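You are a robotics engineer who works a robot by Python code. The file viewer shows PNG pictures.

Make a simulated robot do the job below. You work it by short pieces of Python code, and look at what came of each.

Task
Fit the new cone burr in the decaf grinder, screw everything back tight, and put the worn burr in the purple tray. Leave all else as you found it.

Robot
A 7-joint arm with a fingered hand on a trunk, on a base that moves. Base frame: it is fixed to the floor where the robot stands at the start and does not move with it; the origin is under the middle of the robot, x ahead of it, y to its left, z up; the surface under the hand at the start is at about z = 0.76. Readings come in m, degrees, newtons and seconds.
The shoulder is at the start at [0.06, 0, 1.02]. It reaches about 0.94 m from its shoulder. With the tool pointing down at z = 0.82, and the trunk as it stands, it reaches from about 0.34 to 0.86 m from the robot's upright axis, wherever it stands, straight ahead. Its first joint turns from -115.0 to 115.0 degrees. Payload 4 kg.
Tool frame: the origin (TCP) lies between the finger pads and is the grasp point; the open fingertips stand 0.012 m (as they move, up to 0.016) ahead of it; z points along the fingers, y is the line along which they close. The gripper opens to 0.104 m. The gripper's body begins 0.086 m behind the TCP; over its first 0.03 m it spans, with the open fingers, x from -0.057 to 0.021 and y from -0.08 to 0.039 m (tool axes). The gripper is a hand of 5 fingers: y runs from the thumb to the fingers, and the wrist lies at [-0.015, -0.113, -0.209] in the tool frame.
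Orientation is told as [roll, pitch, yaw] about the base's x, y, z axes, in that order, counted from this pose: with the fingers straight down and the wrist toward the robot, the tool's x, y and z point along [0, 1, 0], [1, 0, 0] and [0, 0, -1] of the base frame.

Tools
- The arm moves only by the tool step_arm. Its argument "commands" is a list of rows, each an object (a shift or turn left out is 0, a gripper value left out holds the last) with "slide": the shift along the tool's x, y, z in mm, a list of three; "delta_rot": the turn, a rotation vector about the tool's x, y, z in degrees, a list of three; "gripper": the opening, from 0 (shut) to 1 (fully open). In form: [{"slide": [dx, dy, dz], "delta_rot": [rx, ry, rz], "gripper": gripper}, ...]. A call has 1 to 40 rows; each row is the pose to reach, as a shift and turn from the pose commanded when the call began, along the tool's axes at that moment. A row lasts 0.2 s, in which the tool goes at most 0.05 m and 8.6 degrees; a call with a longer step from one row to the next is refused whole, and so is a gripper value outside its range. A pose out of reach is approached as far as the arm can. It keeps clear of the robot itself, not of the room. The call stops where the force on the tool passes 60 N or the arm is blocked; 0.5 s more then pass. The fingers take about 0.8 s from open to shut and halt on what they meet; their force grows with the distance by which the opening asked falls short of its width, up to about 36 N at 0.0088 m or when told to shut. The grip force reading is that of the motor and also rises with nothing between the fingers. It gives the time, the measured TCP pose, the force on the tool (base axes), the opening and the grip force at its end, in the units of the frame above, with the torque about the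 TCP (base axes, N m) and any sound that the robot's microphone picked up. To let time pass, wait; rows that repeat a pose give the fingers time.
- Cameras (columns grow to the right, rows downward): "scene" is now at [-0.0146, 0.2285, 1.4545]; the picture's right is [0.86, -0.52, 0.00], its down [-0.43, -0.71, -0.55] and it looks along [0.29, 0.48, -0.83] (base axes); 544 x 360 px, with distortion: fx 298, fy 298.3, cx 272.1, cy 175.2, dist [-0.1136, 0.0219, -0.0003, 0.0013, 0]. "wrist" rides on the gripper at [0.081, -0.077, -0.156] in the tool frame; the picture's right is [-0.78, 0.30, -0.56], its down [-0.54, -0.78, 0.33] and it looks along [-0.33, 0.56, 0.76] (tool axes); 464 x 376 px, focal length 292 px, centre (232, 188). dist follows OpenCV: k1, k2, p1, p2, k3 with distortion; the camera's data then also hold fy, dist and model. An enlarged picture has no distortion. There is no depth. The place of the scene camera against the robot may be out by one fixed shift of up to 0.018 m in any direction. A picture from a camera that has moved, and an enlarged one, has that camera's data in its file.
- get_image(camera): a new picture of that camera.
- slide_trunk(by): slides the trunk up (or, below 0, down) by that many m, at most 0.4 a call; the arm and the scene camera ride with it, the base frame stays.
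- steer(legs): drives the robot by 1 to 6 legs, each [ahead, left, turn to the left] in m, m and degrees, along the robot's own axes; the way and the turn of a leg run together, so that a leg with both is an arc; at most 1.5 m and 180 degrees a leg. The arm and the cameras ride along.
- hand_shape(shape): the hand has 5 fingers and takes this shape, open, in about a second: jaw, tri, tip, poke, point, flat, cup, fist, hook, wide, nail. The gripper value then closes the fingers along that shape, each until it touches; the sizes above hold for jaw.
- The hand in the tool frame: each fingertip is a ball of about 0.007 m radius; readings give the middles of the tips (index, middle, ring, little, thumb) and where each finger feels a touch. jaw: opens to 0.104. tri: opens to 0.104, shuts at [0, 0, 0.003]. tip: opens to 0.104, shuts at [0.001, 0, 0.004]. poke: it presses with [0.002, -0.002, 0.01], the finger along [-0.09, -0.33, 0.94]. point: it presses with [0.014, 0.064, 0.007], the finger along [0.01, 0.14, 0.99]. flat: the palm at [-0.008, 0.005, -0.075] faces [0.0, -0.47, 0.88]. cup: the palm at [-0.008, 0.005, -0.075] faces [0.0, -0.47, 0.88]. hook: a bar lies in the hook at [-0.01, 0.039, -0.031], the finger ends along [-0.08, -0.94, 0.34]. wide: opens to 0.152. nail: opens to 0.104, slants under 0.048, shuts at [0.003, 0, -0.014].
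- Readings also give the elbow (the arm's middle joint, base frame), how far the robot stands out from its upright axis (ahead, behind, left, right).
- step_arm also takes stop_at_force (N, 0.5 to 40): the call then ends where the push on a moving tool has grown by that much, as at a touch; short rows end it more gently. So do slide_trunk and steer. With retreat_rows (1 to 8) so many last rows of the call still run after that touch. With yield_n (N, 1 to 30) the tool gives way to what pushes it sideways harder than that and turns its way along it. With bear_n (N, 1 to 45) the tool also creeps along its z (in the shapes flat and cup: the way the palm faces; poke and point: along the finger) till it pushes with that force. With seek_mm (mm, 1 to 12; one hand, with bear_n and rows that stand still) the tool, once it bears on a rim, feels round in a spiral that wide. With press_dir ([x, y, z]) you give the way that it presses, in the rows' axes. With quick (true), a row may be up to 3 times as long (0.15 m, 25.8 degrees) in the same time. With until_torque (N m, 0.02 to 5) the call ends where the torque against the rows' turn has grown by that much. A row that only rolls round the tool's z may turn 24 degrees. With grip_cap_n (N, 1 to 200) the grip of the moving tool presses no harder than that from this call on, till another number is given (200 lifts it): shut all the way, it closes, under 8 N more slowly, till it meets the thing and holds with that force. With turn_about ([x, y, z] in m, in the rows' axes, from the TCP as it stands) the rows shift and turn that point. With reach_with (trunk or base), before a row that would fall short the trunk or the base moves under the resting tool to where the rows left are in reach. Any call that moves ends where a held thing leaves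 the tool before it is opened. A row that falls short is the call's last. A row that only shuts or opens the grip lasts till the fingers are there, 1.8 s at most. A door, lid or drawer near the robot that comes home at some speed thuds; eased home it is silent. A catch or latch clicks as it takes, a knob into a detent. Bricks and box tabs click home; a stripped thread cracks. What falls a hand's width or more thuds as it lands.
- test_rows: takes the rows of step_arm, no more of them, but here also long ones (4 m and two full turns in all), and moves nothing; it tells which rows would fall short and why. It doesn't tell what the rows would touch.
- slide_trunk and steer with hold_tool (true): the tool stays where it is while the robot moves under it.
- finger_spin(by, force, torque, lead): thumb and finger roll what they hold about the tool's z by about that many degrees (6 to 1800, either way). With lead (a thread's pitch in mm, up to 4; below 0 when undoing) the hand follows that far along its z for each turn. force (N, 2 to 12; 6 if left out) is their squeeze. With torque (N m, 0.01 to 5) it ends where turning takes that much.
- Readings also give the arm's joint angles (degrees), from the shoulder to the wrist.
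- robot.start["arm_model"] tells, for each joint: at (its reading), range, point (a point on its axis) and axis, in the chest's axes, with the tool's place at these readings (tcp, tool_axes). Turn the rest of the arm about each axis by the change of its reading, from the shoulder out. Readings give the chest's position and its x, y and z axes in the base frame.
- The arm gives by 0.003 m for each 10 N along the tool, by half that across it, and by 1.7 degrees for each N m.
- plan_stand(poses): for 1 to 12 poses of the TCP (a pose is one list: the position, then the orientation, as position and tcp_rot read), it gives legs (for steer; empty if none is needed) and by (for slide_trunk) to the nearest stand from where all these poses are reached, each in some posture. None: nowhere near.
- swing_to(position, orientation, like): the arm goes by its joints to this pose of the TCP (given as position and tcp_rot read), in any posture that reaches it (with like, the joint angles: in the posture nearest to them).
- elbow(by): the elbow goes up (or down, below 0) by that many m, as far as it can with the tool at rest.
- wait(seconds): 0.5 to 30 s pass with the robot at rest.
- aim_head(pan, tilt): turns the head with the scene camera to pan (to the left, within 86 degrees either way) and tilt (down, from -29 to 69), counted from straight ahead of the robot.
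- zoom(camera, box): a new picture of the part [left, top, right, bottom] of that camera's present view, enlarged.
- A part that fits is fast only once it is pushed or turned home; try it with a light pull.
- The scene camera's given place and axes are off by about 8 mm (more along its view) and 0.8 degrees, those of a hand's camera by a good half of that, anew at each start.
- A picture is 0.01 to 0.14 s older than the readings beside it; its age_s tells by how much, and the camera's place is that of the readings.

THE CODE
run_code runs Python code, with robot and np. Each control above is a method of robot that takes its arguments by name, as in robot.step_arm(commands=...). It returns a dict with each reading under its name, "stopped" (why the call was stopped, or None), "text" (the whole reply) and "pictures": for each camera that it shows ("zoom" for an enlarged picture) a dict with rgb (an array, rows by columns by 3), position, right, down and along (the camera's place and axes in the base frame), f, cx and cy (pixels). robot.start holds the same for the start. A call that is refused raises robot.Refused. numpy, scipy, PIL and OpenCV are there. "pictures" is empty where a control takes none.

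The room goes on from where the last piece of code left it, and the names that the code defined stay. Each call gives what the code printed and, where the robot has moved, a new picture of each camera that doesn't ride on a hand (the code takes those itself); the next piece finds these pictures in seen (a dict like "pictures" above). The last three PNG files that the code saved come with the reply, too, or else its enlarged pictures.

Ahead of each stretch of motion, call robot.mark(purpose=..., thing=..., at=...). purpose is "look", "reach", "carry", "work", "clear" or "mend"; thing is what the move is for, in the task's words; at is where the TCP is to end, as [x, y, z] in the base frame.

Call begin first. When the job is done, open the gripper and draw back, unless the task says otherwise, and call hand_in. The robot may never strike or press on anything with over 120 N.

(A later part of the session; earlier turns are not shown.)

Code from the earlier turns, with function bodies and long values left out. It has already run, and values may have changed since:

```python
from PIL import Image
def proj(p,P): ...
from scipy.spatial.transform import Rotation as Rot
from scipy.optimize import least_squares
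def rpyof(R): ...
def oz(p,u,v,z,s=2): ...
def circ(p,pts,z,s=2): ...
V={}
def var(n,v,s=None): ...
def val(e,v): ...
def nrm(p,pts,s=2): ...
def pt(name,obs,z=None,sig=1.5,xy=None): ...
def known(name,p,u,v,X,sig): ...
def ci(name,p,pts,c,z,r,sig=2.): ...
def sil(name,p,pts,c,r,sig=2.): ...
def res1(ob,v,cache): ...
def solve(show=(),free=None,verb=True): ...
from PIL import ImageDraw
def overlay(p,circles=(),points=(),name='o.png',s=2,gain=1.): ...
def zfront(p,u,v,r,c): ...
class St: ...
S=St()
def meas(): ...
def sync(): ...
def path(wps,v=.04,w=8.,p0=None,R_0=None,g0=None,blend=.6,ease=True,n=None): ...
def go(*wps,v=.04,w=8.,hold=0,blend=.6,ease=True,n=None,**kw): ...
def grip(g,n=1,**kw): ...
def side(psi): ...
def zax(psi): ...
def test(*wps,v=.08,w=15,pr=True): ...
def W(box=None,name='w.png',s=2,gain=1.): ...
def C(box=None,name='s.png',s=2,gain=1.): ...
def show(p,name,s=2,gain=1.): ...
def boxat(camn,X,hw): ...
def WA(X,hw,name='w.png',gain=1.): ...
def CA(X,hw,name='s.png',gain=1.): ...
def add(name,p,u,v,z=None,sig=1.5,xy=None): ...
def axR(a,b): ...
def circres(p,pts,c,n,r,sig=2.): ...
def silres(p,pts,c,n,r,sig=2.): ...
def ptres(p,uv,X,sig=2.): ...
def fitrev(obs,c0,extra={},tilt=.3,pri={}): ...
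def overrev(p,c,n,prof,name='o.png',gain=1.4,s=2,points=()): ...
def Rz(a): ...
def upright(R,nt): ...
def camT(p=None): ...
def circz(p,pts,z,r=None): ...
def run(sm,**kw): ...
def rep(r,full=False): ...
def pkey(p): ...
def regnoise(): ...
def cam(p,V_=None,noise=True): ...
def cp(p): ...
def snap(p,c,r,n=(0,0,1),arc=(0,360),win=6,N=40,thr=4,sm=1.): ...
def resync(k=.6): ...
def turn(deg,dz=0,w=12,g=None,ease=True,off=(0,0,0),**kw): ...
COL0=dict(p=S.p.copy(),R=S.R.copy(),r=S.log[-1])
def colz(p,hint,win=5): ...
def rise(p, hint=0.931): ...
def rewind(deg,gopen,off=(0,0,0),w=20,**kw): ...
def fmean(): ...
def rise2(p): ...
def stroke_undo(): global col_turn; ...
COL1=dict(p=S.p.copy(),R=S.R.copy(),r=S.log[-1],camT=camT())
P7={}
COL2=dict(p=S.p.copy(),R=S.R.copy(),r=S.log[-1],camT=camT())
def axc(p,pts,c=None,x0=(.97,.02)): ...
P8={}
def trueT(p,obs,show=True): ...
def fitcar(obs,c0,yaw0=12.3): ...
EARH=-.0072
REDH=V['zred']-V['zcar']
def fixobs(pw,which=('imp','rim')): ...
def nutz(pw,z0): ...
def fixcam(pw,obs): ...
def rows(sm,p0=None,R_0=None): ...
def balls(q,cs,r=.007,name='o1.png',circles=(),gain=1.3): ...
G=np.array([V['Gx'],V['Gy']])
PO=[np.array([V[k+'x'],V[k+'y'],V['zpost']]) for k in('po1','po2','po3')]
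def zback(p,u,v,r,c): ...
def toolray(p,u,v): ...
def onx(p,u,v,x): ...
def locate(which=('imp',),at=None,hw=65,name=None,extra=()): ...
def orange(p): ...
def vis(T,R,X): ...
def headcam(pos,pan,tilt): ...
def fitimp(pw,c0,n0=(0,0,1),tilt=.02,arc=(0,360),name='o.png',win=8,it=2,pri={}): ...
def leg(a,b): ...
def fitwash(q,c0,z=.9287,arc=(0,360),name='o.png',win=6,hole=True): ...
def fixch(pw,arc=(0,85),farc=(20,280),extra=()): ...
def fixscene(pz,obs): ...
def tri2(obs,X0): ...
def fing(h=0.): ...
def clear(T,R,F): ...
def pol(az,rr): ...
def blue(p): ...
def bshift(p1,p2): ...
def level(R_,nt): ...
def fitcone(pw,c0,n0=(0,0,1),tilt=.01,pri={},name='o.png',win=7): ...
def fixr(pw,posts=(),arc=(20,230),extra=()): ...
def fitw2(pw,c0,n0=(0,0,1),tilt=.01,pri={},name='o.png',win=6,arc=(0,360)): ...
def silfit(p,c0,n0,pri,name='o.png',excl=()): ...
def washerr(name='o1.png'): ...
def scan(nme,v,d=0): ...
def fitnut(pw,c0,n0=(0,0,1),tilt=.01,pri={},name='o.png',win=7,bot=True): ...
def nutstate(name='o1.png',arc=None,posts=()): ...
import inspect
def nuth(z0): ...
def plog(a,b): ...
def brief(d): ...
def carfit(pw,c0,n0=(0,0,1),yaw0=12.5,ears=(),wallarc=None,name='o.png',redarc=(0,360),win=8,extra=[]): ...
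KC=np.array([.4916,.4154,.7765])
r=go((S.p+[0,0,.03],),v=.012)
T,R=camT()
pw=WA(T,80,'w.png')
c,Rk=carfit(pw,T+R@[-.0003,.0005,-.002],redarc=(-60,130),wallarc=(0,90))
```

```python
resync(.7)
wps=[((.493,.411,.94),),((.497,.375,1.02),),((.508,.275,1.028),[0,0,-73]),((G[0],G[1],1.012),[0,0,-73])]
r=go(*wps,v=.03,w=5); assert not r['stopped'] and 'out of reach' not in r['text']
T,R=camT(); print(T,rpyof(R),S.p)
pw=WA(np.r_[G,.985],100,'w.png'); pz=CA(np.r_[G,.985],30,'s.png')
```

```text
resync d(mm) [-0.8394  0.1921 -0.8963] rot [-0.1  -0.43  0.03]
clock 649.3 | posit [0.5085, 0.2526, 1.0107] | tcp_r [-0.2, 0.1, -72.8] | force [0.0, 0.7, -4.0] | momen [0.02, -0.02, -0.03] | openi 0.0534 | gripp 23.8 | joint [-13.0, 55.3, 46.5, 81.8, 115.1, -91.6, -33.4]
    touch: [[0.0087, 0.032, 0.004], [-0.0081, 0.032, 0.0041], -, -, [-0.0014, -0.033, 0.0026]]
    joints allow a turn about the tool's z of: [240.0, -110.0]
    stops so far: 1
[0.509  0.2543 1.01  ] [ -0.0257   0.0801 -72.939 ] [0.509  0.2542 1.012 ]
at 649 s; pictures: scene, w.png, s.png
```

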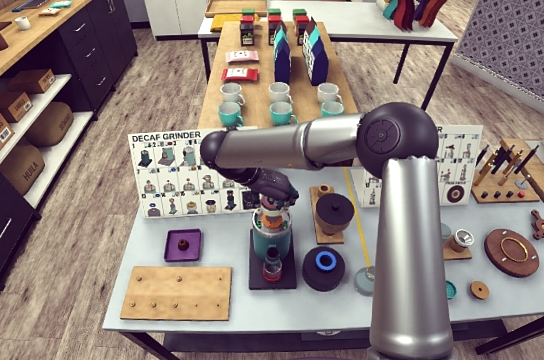

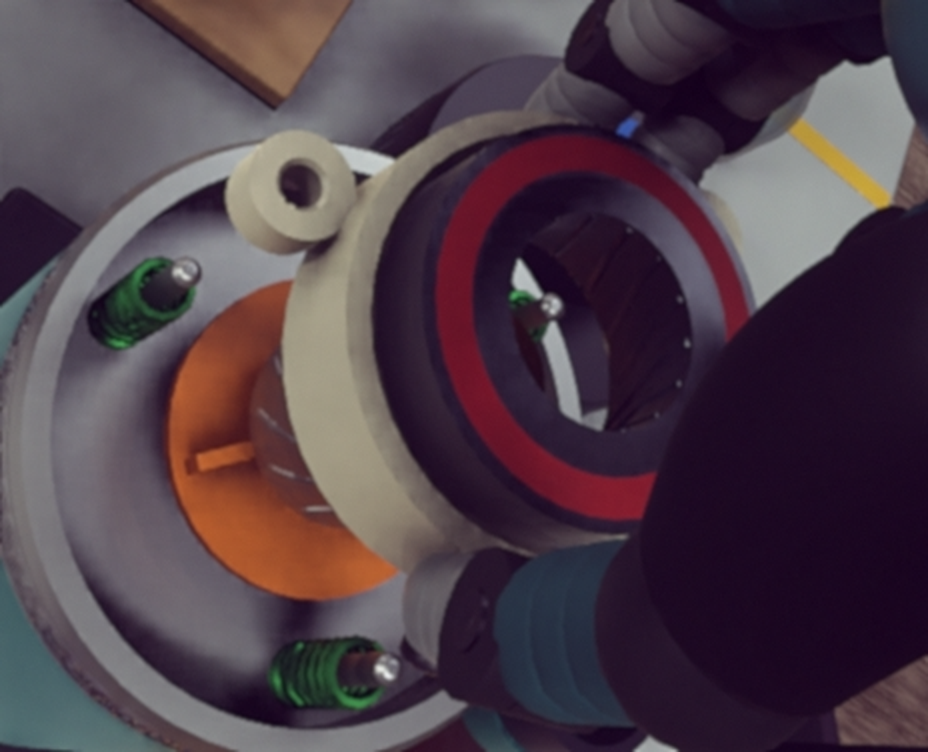

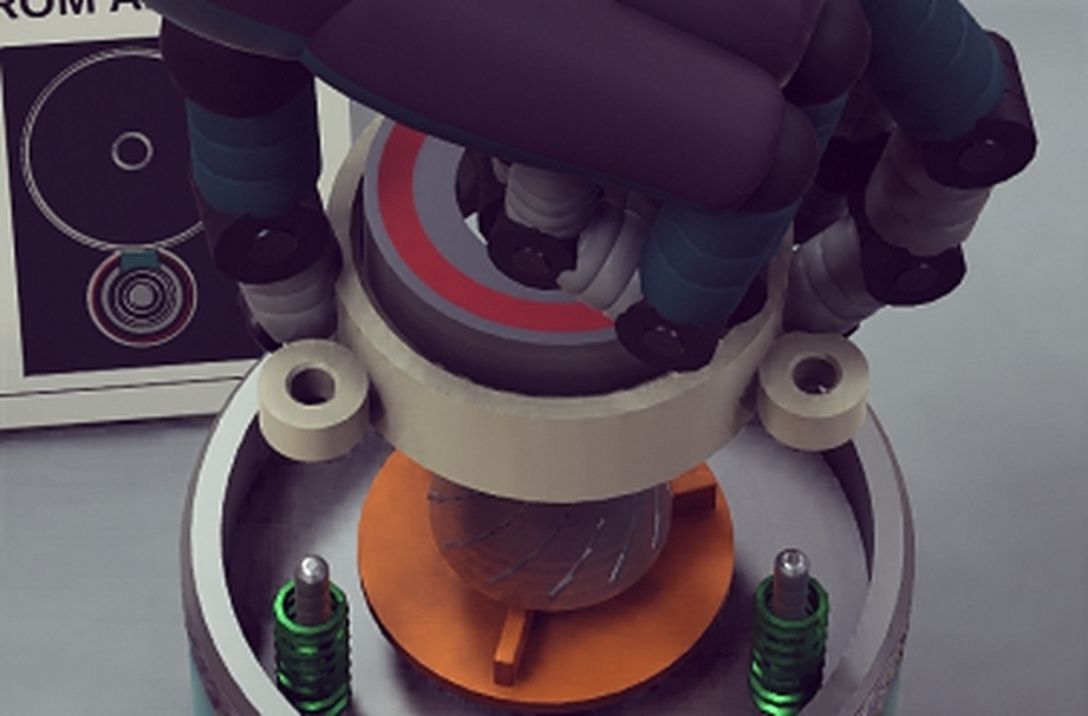

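```python
def carstate(pw,pz,wposts,sposts,we,se,c0,arc=(-20,150)):
    q,T2,R2=fixr(pw,wposts,arc=arc)
    qs=fixscene(pz,[(uv,(*PO[i][:2],.9597)) for i,uv in sposts])
    c=np.array(c0); n=np.array([0,0,1.])
    for w in (7,3):
        obs=[('e',q,uv,k,1) for k,uv in we]+[('e',qs,uv,k,1) for k,uv in se]
        obs+=[('c',q,snap(q,c+REDH*n,r_,n=n,win=w,N=20,arc=(-60,130),thr=8),REDH,r_,6) for r_ in (.0261,.021)]
        obs+=[('c',qs,snap(qs,c+REDH*n,r_,n=n,win=w,N=10,arc=(100,200),thr=8),REDH,r_,6) for r_ in (.0261,.021)]
        c,Rk=fitcar([o for o in obs if len(o[2])],c,12.2); n=Rk[:,2]
    for k in range(3):
        E_=c+Rk@Rz(120*k)@[.041,0,EARH-.009]; print('ear',k,'bottom - post (mm)',((E_-np.r_[PO[k][:2],.9597])*1000).round(1))
    print('carrier in tool',(R2.T@(c-T2)*1000).round(1)); return c,Rk,T2,R2
c,Rk,T2,R2=carstate(pw,pz,[(0,(186,272)),(2,(551,305)),(1,(387,668))],[(1,(311,567)),(2,(793,562))],[(0,(300,184))],[(1,(311,383)),(2,(815,372))],[.509,.254,1.012])
```

```text
true TCP [0.5089 0.2536 1.0107] corr [-0.1541 -0.7088  0.6267] rms 0.68
true TCP [0.5089 0.2536 1.0106] corr [-0.1793 -0.7275  0.5937] rms 0.36
scene shift [ 1.1948  0.1256 -2.3545] rms 0.61
c [0.5101 0.2537 1.013 ] n [-0.0252 -0.0172  0.9995] tilt 1.75 yaw 13.3 rms 0.83
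c [0.5101 0.2535 1.0131] n [-0.0086 -0.0156  0.9998] tilt 1.02 yaw 13.16 rms 0.19
ear 0 bottom - post (mm) [ 0.9  0.3 37.7]
ear 1 bottom - post (mm) [ 0.3 -0.9 37.4]
ear 2 bottom - post (mm) [ 1.5 -0.8 36.5]
carrier in tool [ 1.2  0.4 -2.5]
at 649 s; pictures: none, as the robot has not moved
```

```python
n=Rk[:,2]; ax=np.cross(n,[0,0,1.])*.6
Rn_=Rz(-.95)@Rot.from_rotvec(ax).as_matrix()@S.R
print(Rz(10)@[1,0,0])
r=go((S.p+[-.0008,.0004,-.008],Rn_),(S.p+[-.0008,.0004,-.0325],Rn_),v=.008,w=3,stop_at_force=4); print(r['stopped'])
pw=WA(np.r_[G,.965],100,'w.png'); pz=CA(np.r_[G,.965],25,'s.png')
```

```text
[0.9848 0.1736 0.    ]
clock 651.1 | posit [0.5079, 0.2531, 0.9804] | tcp_r [-0.3, -0.5, -73.4] | force [0.3, -0.2, -3.2] | momen [-0.01, -0.01, 0.02] | openi 0.0529 | gripp 24.1 | joint [-14.3, 58.7, 44.9, 81.4, 113.7, -90.1, -31.0]
    touch: [[0.0083, 0.0333, 0.0036], [-0.0081, 0.0315, 0.0042], -, -, [0.001, -0.0332, 0.0029]]
    joints allow a turn about the tool's z of: [240.0, -110.0]
    stops so far: 1
None
at 651 s; pictures: scene, w.png, s.png
```

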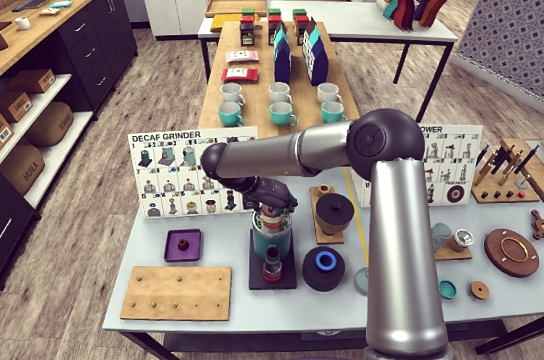

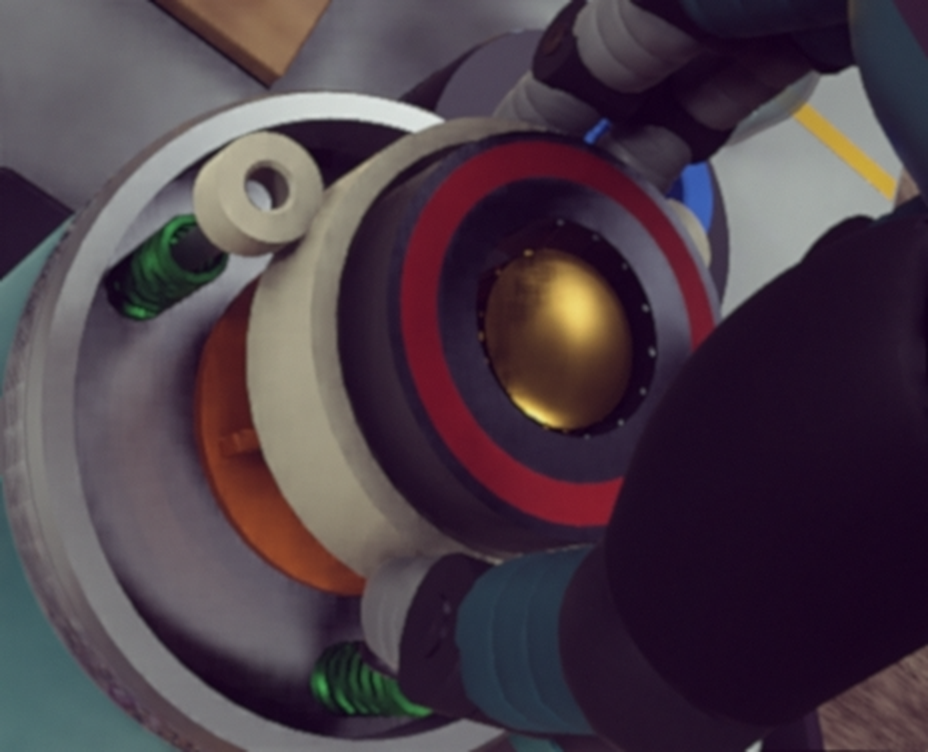

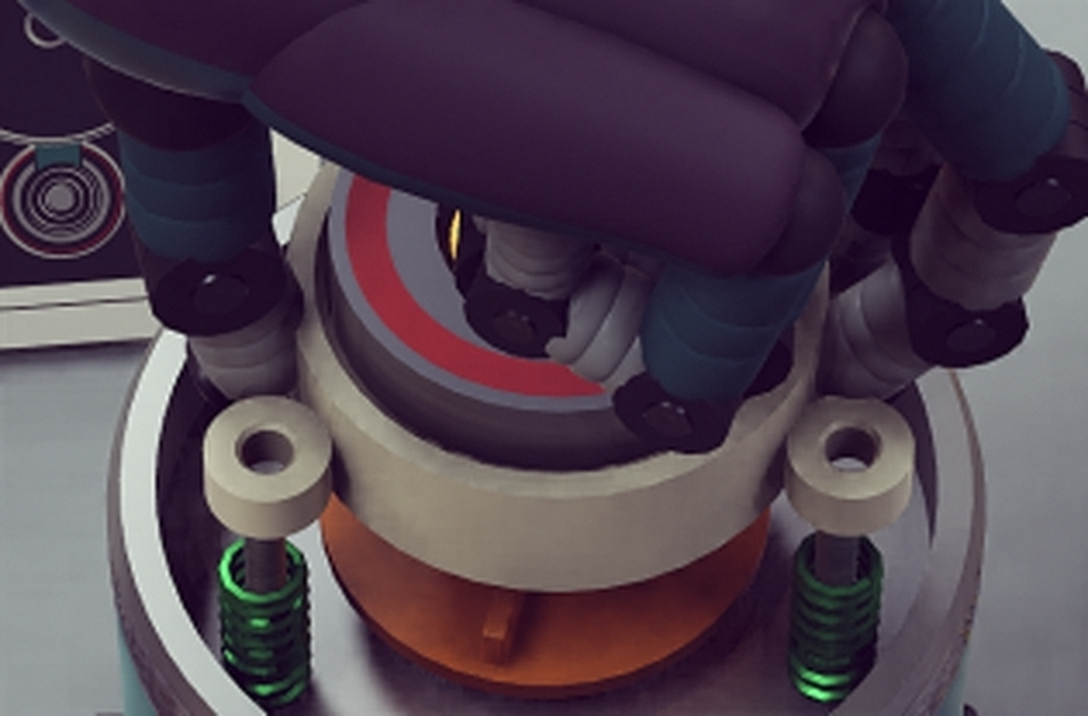

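```python
def scenerim(pz,arcs=((95,290),)):
    q={k:v for k,v in pz.items() if not k.startswith('_')}; q['nonoise']=True; b=np.array(pz['position']); x0=np.zeros(3)
    for w in (9,3):
        pts=np.vstack([snap(q,(*G,.9404),.05,arc=a,win=w,N=40) for a in arcs])
        def f(x):
            q['position']=b+x; return np.r_[x/.002,circres(q,pts,np.r_[G,.9404],np.array([0,0,1.]),.05,3)]
        s=least_squares(f,x0,x_scale=.001,loss='soft_l1'); x0=s.x; f(x0)
    print('scene shift',x0*1000,np.sqrt(np.mean(s.fun**2)).round(2)); return q
pz=CA(np.r_[G,.953],30,'s.png'); qs=scenerim(pz)
im=Image.fromarray(np.asarray(pz['rgb'])); im=im.resize((im.width*2,im.height*2),Image.LANCZOS); d=ImageDraw.Draw(im)
for k in (1,2):
    for z in (.9597,.95,.93):
        u,v=(proj(cp(qs),(*PO[k][:2],z))[0]+.5)*2-.5; d.ellipse([u-2,v-2,u+2,v+2],fill=(255,0,0))
t=np.linspace(0,2*np.pi,80)
for u,v in (proj(cp(qs),np.c_[G[0]+.05*np.cos(t),G[1]+.05*np.sin(t),0*t+.9404])+.5)*2-.5: d.ellipse([u-1,v-1,u+1,v+1],fill=(0,255,0))
im.save('o.png')
```

```text
scene shift [-0.7331 -0.2934  0.6145] 0.16
at 651 s; pictures: s.png, o.png
```

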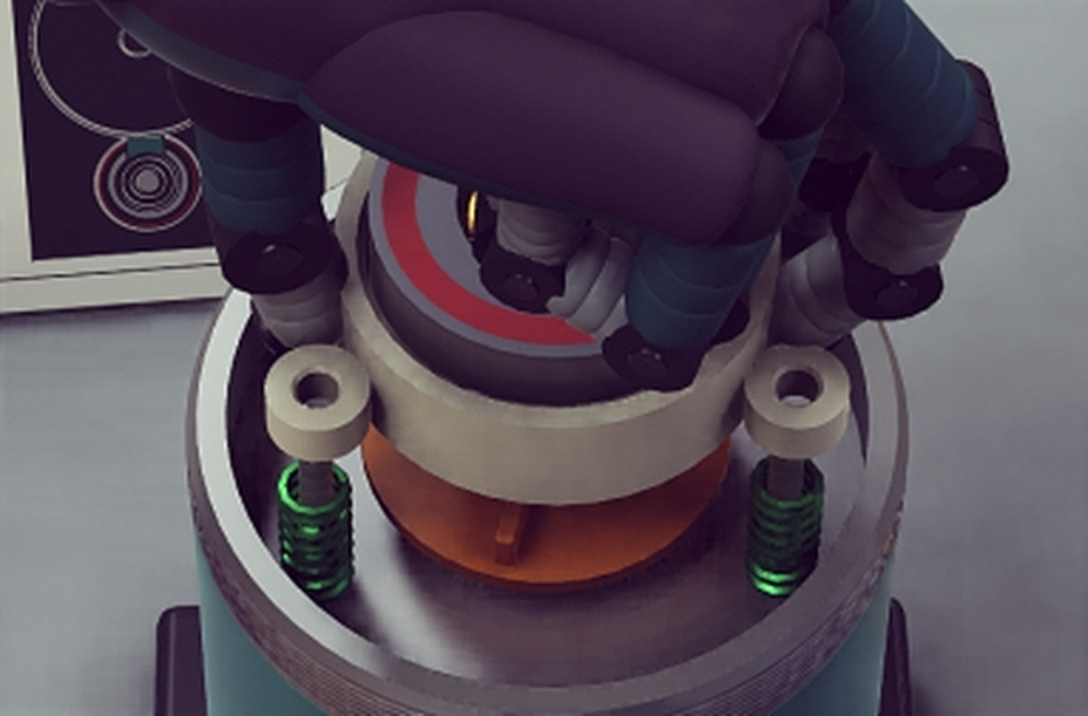

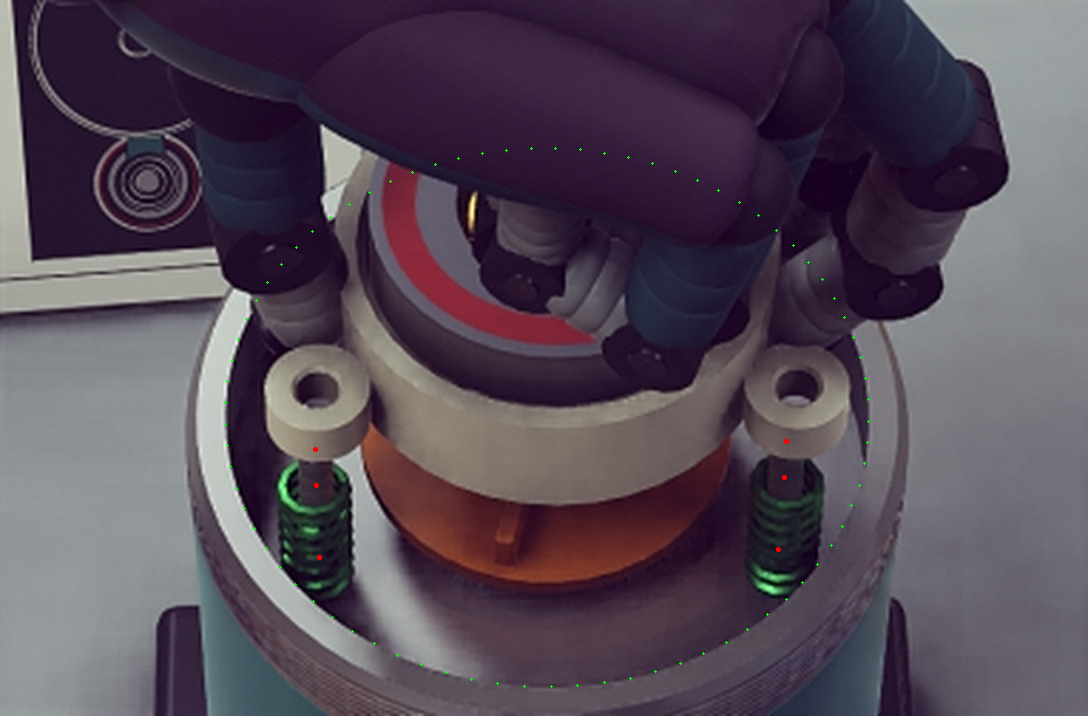

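```python
def carstate2(pw,qs,we,se,c0,arc=(-20,150),wposts=()):
    q,T2,R2=fixr(pw,wposts,arc=arc)
    c=np.array(c0); n=np.array([0,0,1.])
    for w in (7,3):
        obs=[('e',q,uv,k,1) for k,uv in we]+[('e',qs,uv,k,1) for k,uv in se]
        obs+=[('c',q,snap(q,c+REDH*n,r_,n=n,win=w,N=20,arc=(-60,130),thr=8),REDH,r_,6) for r_ in (.0261,.021)]
        obs+=[('c',qs,snap(qs,c+REDH*n,r_,n=n,win=w,N=10,arc=(100,200),thr=8),REDH,r_,6) for r_ in (.0261,.021)]
        c,Rk=fitcar([o for o in obs if len(o[2])],c,12.2); n=Rk[:,2]
    for k in range(3):
        E_=c+Rk@Rz(120*k)@[.041,0,EARH-.009]; print('ear',k,'bottom - post (mm)',((E_-np.r_[PO[k][:2],.9597])*1000).round(1))
    print('carrier in tool',(R2.T@(c-T2)*1000).round(1)); return c,Rk,T2,R2
c,Rk,T2,R2=carstate2(pw,qs,[(0,(267,185))],[(1,(316,388)),(2,(799,385))],[.509,.254,.982],arc=(-40,130))
```

```text
true TCP [0.5082 0.2539 0.9799] corr [-0.0041  0.4284  1.5189] rms 0.79
true TCP [0.5082 0.2539 0.98  ] corr [-0.0351  0.432   1.5602] rms 0.34
c [0.5101 0.2536 0.9818] n [-0.0281 -0.0092  0.9996] tilt 1.69 yaw 11.77 rms 0.9
c [0.51   0.2534 0.9819] n [-0.0113 -0.0043  0.9999] tilt 0.69 yaw 11.6 rms 0.41
ear 0 bottom - post (mm) [ 1.1 -1.1  6.5]
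ear 1 bottom - post (mm) [ 1.2 -0.5  5.8]
ear 2 bottom - post (mm) [ 0.4 -0.8  5.7]
carrier in tool [ 1.6  1.  -1.9]
at 651 s; pictures: none, as the robot has not moved
```

```python
Rn_=Rz(.4)@Rot.from_rotvec([0,.005,0]).as_matrix()@S.R; p0=S.p+[-.0007,.0006,0]
r=run([(p0-[0,0,dz],Rn_,0) for dz in (.002,.004,.006,.008,.010,.012,.0135,.015,.016)],stop_at_force=4); print(r['stopped'])
pw=WA(np.r_[G,.965],100,'w.png'); pz=CA(np.r_[G,.953],30,'s.png'); print(camT(pw)[0],S.p)
```

```text
clock 653.2 | posit [0.5086, 0.2532, 0.9641] | tcp_r [-0.9, 0.0, -73.5] | force [-0.9, 0.3, -2.3] | momen [-0.05, -0.01, 0.03] | openi 0.053 | gripp 23.6 | joint [-14.4, 60.4, 44.4, 81.1, 113.3, -88.9, -30.6]
    touch: [[0.0086, 0.0334, 0.0042], [-0.0079, 0.0325, 0.0041], -, -, [0.0005, -0.0328, 0.0034]]
    joints allow a turn about the tool's z of: [240.0, -110.0]
    stops so far: 1
None
[0.5073 0.2527 0.9638] [0.5075 0.2552 0.9635]
at 653 s; pictures: scene, w.png, s.png
```

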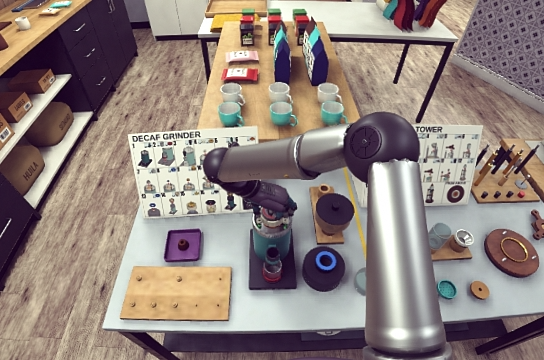

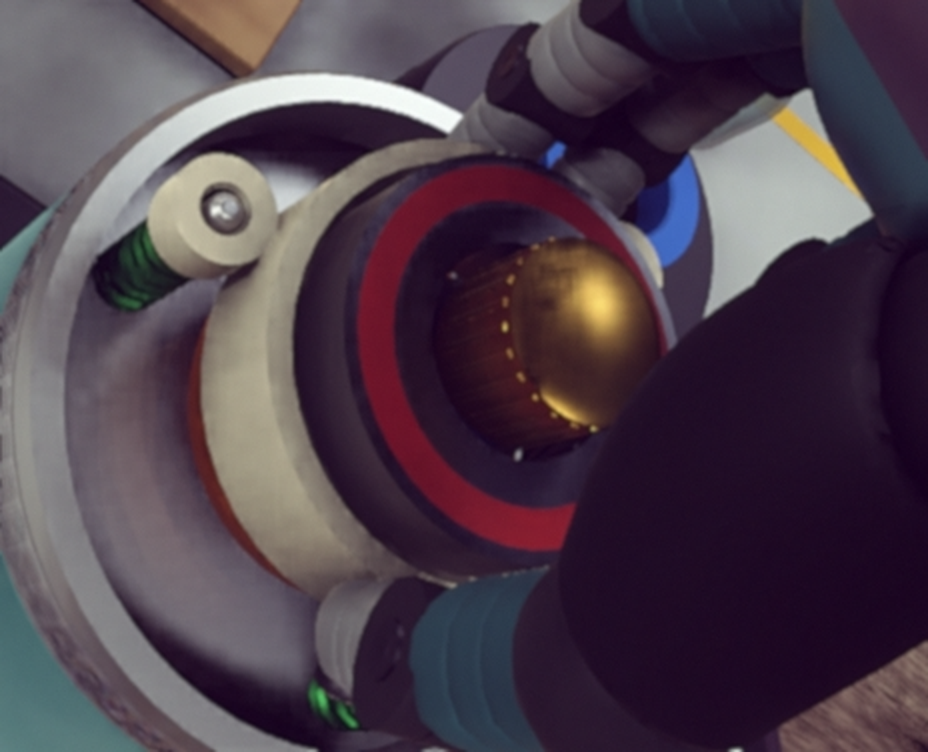

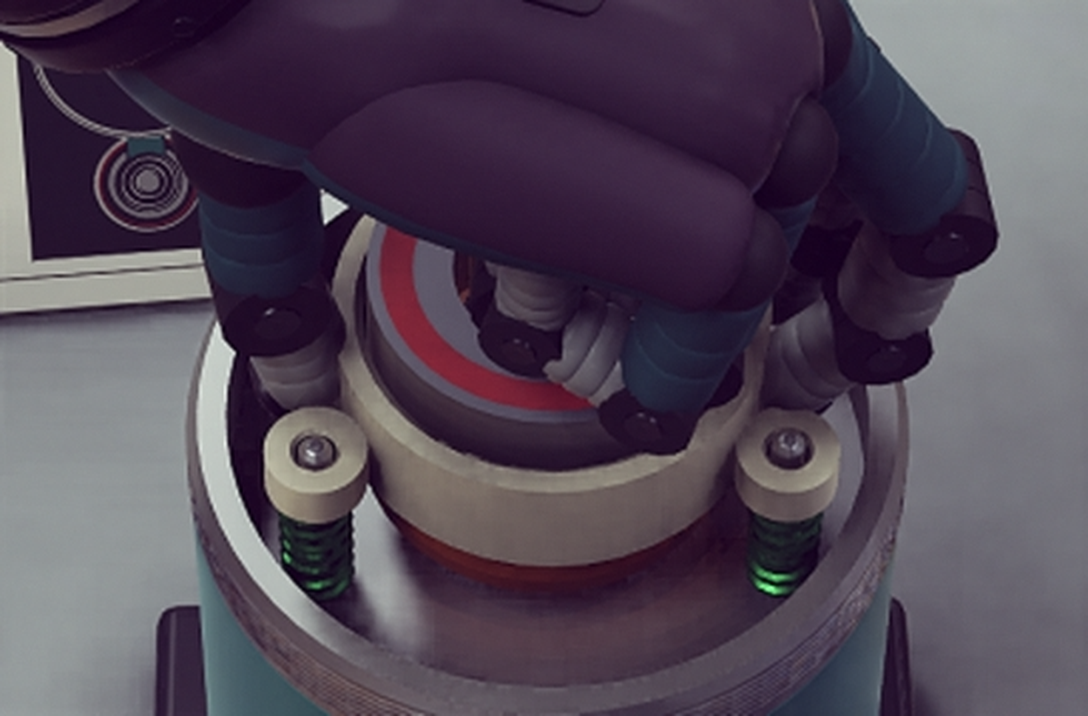

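```python
print('COL0',brief(COL0)); print('COL1',brief(COL1)); print('COL2',brief(COL2))
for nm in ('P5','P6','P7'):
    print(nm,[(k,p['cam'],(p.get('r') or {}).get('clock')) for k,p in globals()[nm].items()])
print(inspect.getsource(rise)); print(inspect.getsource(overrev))
pz=CA([.46,.087,.80],32,'s.png')
dS=V['zst']-V['zcb']; dT=V['zct']-V['zcb']; c=np.array([.46,.087,.761+dS]); n=np.array([0,0,1.])
for w in (10,3):
    obs=[('c',pz,snap(pz,c,.0191,win=w),0,.0191),('c',pz,snap(pz,c,.0289,win=w),0,'rs'),('c',pz,snap(pz,c-[0,0,dS],.0623,arc=(110,230),win=w),-dS,.0623)]
    c,n,e=fitrev(obs,c,dict(rs=.0289),tilt=.003,pri={'z':(.761+dS,.0005)})
overrev(pz,c,n,[(0,.0191),(0,e['rs']),(-dS,.0623),(dT-dS,.0592)],name='o.png'); CT_=c.copy()
```

```text
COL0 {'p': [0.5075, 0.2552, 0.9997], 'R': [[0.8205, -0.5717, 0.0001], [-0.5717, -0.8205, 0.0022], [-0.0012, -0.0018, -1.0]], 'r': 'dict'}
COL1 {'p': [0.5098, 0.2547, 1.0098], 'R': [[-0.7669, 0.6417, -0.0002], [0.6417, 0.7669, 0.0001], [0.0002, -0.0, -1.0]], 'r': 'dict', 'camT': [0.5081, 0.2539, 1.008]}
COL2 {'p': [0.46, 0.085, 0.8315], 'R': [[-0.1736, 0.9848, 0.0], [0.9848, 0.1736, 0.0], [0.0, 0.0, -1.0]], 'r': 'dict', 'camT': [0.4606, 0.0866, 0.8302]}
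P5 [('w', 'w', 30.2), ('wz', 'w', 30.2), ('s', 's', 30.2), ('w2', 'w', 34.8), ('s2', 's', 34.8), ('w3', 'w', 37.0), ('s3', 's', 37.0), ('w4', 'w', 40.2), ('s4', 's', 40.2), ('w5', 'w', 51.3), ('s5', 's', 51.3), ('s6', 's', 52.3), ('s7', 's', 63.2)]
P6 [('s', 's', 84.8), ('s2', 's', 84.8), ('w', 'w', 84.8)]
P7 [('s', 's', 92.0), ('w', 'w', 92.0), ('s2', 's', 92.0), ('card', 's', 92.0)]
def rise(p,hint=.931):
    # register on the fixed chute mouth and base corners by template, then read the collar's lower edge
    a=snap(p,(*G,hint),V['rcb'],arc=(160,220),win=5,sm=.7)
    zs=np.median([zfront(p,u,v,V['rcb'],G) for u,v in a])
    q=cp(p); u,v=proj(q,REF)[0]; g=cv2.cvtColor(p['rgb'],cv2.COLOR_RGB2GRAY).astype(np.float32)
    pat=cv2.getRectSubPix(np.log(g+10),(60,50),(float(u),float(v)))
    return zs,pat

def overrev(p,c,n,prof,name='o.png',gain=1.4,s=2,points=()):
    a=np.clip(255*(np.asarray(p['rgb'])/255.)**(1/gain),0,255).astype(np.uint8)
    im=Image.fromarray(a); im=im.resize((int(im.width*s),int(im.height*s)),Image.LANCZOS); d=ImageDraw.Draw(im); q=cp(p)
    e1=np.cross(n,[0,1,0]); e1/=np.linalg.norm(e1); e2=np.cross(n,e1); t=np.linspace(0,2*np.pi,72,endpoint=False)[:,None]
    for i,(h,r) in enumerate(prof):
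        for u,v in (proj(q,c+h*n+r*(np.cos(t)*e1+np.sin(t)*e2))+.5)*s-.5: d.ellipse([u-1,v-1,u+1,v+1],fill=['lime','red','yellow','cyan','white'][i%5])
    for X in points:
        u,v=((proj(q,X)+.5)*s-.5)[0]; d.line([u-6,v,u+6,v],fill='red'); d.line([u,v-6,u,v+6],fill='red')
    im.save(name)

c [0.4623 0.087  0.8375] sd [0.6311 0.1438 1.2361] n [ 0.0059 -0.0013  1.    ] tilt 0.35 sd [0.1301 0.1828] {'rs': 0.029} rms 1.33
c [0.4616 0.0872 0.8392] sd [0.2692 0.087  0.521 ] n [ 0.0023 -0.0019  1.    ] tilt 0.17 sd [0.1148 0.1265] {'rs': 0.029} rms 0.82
at 653 s; pictures: s.png, o.png
```

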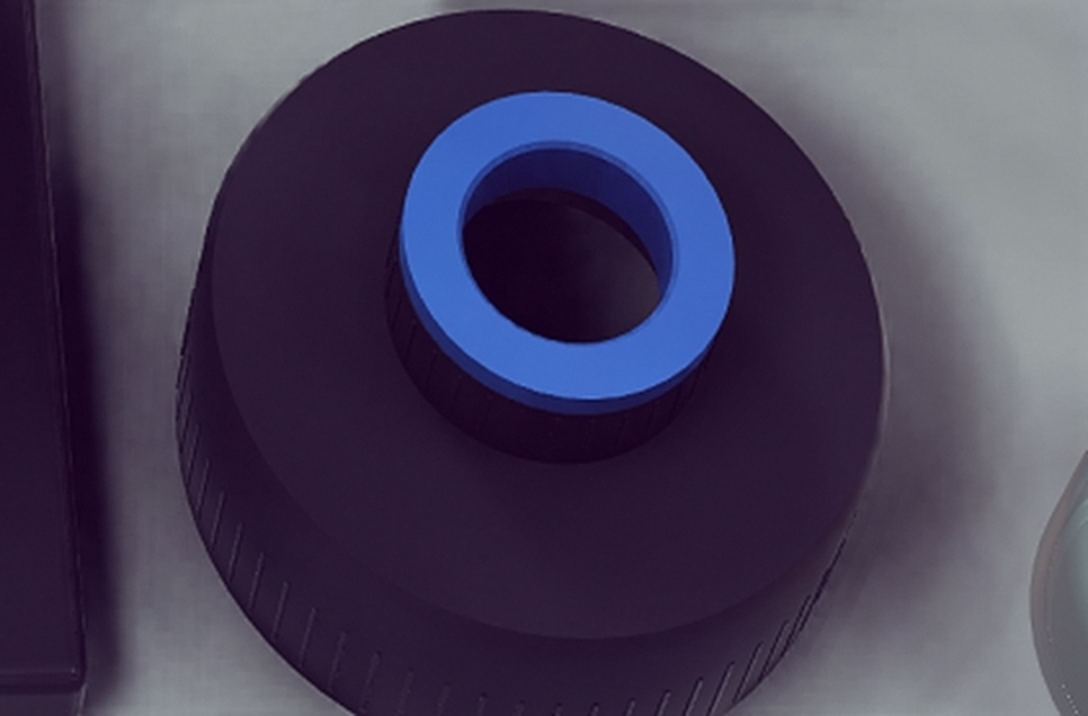

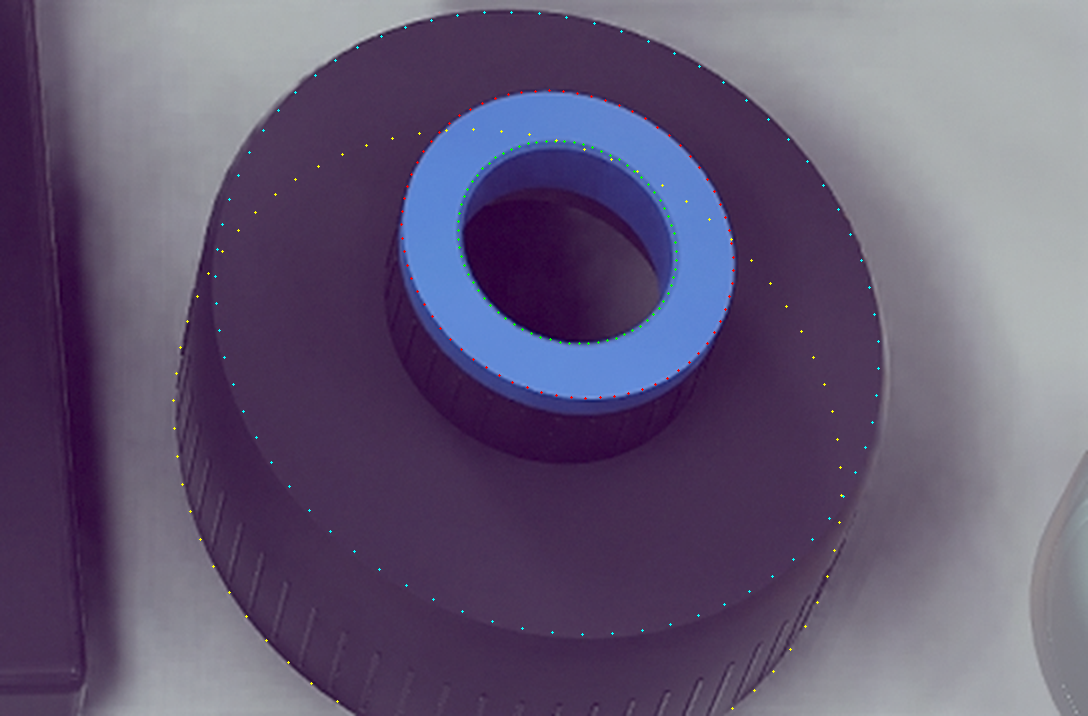

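```python
r=run([(S.p-[0,0,.0008],S.R,0),(S.p-[0,0,.0016],S.R,0)],stop_at_force=4)
robot.mark(purpose='clear',thing='ring burr carrier',at=[.509,.254,1.02])
grip(.86)
resync(.7)
CC=np.array([.4612,.0871,.8312]); p0=S.p.copy()
wps=[(p0+[0,0,.03],[0,0,-73],.86),(p0+[-.003,-.015,.06],[0,0,-65],.86),((.475,.12,1.0),[0,0,-15],.82),(CC+[0,0,.08],[0,0,5],.8),(CC+[0,0,.03],[0,0,10],.78)]
sm,t=test(*wps); assert 'every row' in t
robot.mark(purpose='reach',thing='collar',at=CC.tolist())
r=go(*wps,v=.035,w=8); assert not r['stopped'] and 'out of reach' not in r['text']
pw=WA(CC,110,'w.png'); T,R=camT(pw); print(T,rpyof(R),S.p)
pz=CA(np.r_[G,.96],30,'s.png')
show(P7['card'],'o.png',2)
```

```text
clock 653.7 | posit [0.5086, 0.2532, 0.9638] | tcp_r [-0.9, -0.1, -73.4] | force [-0.8, 0.4, 1.2] | momen [-0.06, -0.02, -0.01] | openi 0.0534 | gripp 23.7 | joint [-14.5, 60.5, 44.3, 81.1, 113.2, -89.0, -30.6]
    touch: [[0.0081, 0.0338, 0.0032], [-0.0083, 0.0314, 0.004], -, -, [0.0004, -0.0325, 0.003]]
    joints allow a turn about the tool's z of: [240.0, -110.0]
    stops so far: 1
clock 655.8 | posit [0.509, 0.253, 0.9643] | tcp_r [-0.9, 0.0, -73.5] | force [0.0, 0.5, -0.3] | momen [-0.03, -0.01, 0.0] | openi 0.087 | gripp 0.1 | joint [-14.4, 60.4, 44.4, 81.0, 113.3, -88.9, -30.7]
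    mean force: [-0.51, -0.17, -0.53]
    joints allow a turn about the tool's z of: [240.0, -110.0]
    stops so far: 1
resync d(mm) [ 0.8971 -2.3845  2.2129] rot [0.28 0.24 0.02]
7 every row is in reach

clock 659.1 | posit [0.4624, 0.0889, 0.8591] | tcp_r [-0.1, 0.1, 10.3] | force [-0.1, 0.6, -0.5] | momen [0.03, 0.0, 0.01] | openi 0.0794 | gripp 0.0 | joint [28.1, 60.8, 39.3, 126.7, 27.2, -41.5, -54.1]
    joints allow a turn about the tool's z of: [340.0, -230.0]
    stops so far: 1
[0.4613 0.0868 0.8598] [-0.1389  0.1907 10.1639] [0.4612 0.0871 0.8612]
at 659 s; pictures: scene, w.png, s.png, o.png
```

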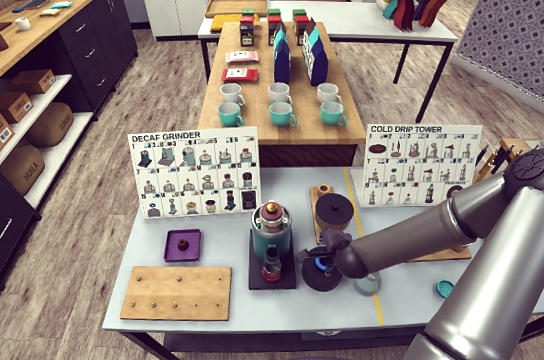

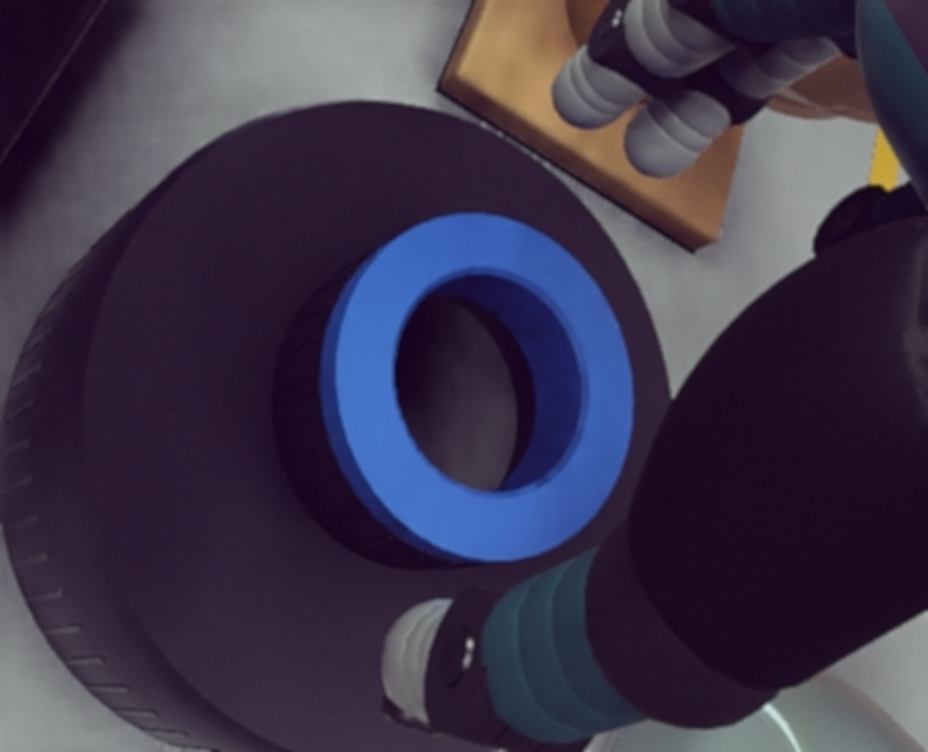

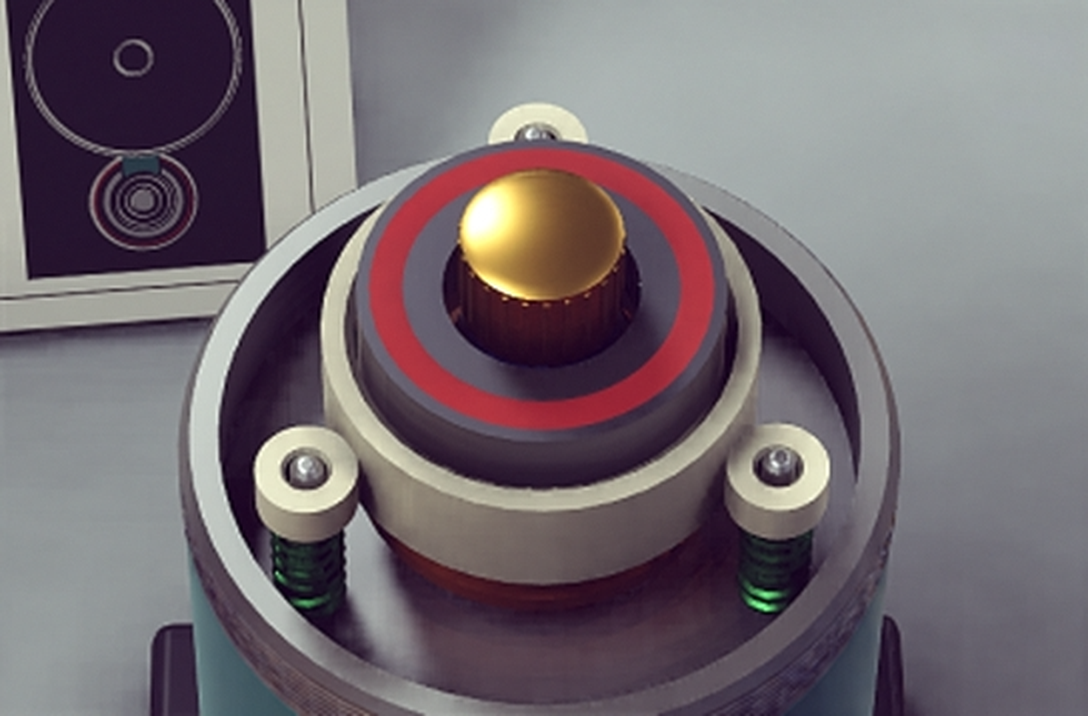

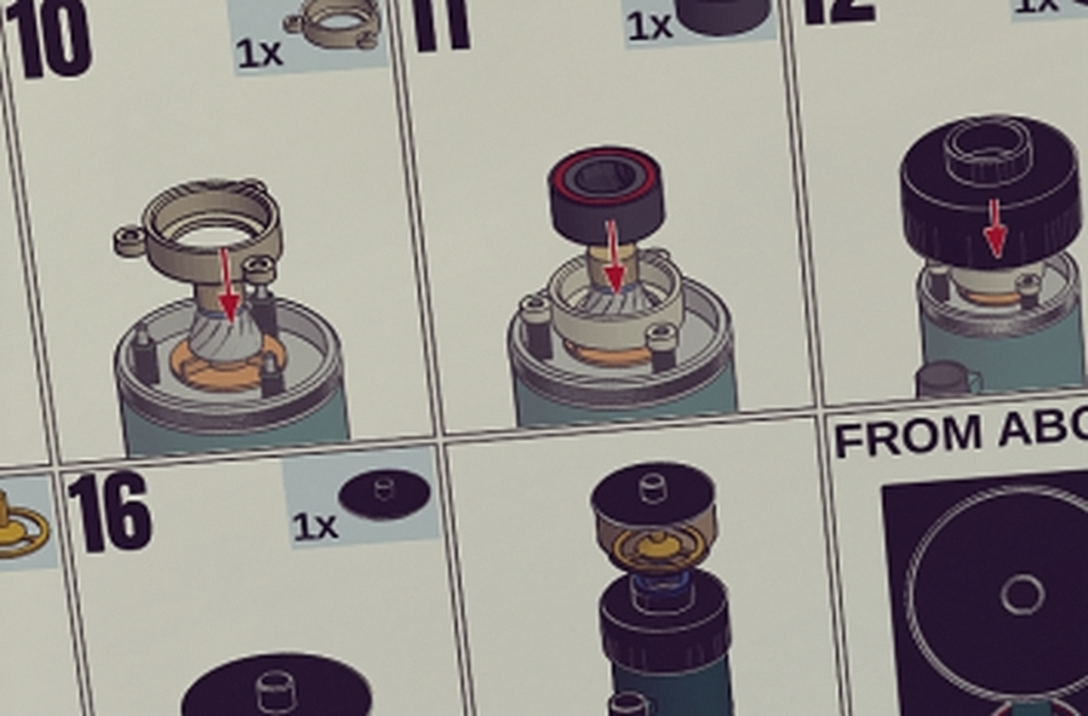

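```python
show(P8['s2'],'s.png',2)
pc=C([125,122,263,222],'w.png')
def colfit(pw,c0,tilt=.003,pri={},name='o.png',arc=(0,360),n0=(0,0,1.),rimarc=None,win=10):
    c=np.array(c0,float); n=np.array(n0,float)
    for w in (win,3):
        obs=[('c',pw,snap(pw,c,.0289,n=n,win=w,arc=arc,thr=8),0,.0289),('c',pw,snap(pw,c,.0191,n=n,win=w,arc=arc,thr=8),0,'ri',4)]
        if rimarc: obs.append(('c',pw,snap(pw,c+(dT-dS)*n,.0592,n=n,win=w,arc=rimarc,thr=3),dT-dS,.0592))
        c,n,e=fitrev([o for o in obs if len(o[2])],c,dict(ri=.0191),tilt=tilt,pri=dict(ri=(.019,.0003),**pri))
    overrev(pw,c,n,[(0,.0191),(0,.0289),(-dS,.0623),(dT-dS,.0592)],name=name)
    T,R=camT(pw); print('in tool',(R.T@(c-T)*1000).round(1),(R.T@n).round(4)); return c,n,T,R
c,n,T,R=colfit(pw,CT_,rimarc=(-10,70))
```

```text
c [0.4596 0.0861 0.8412] sd [0.206  0.1548 0.3874] n [-0.0123 -0.0009  0.9999] tilt 0.71 sd [0.1406 0.1903] {'ri': 0.0182} rms 1.41
c [0.4598 0.0859 0.8411] sd [0.1893 0.1429 0.3606] n [-0.0057 -0.003   1.    ] tilt 0.37 sd [0.1474 0.1597] {'ri': 0.0188} rms 0.86
in tool [-0.6 -1.6 18.8] [-0.0044 -0.0095 -0.9999]
at 659 s; pictures: s.png, w.png, o.png
```

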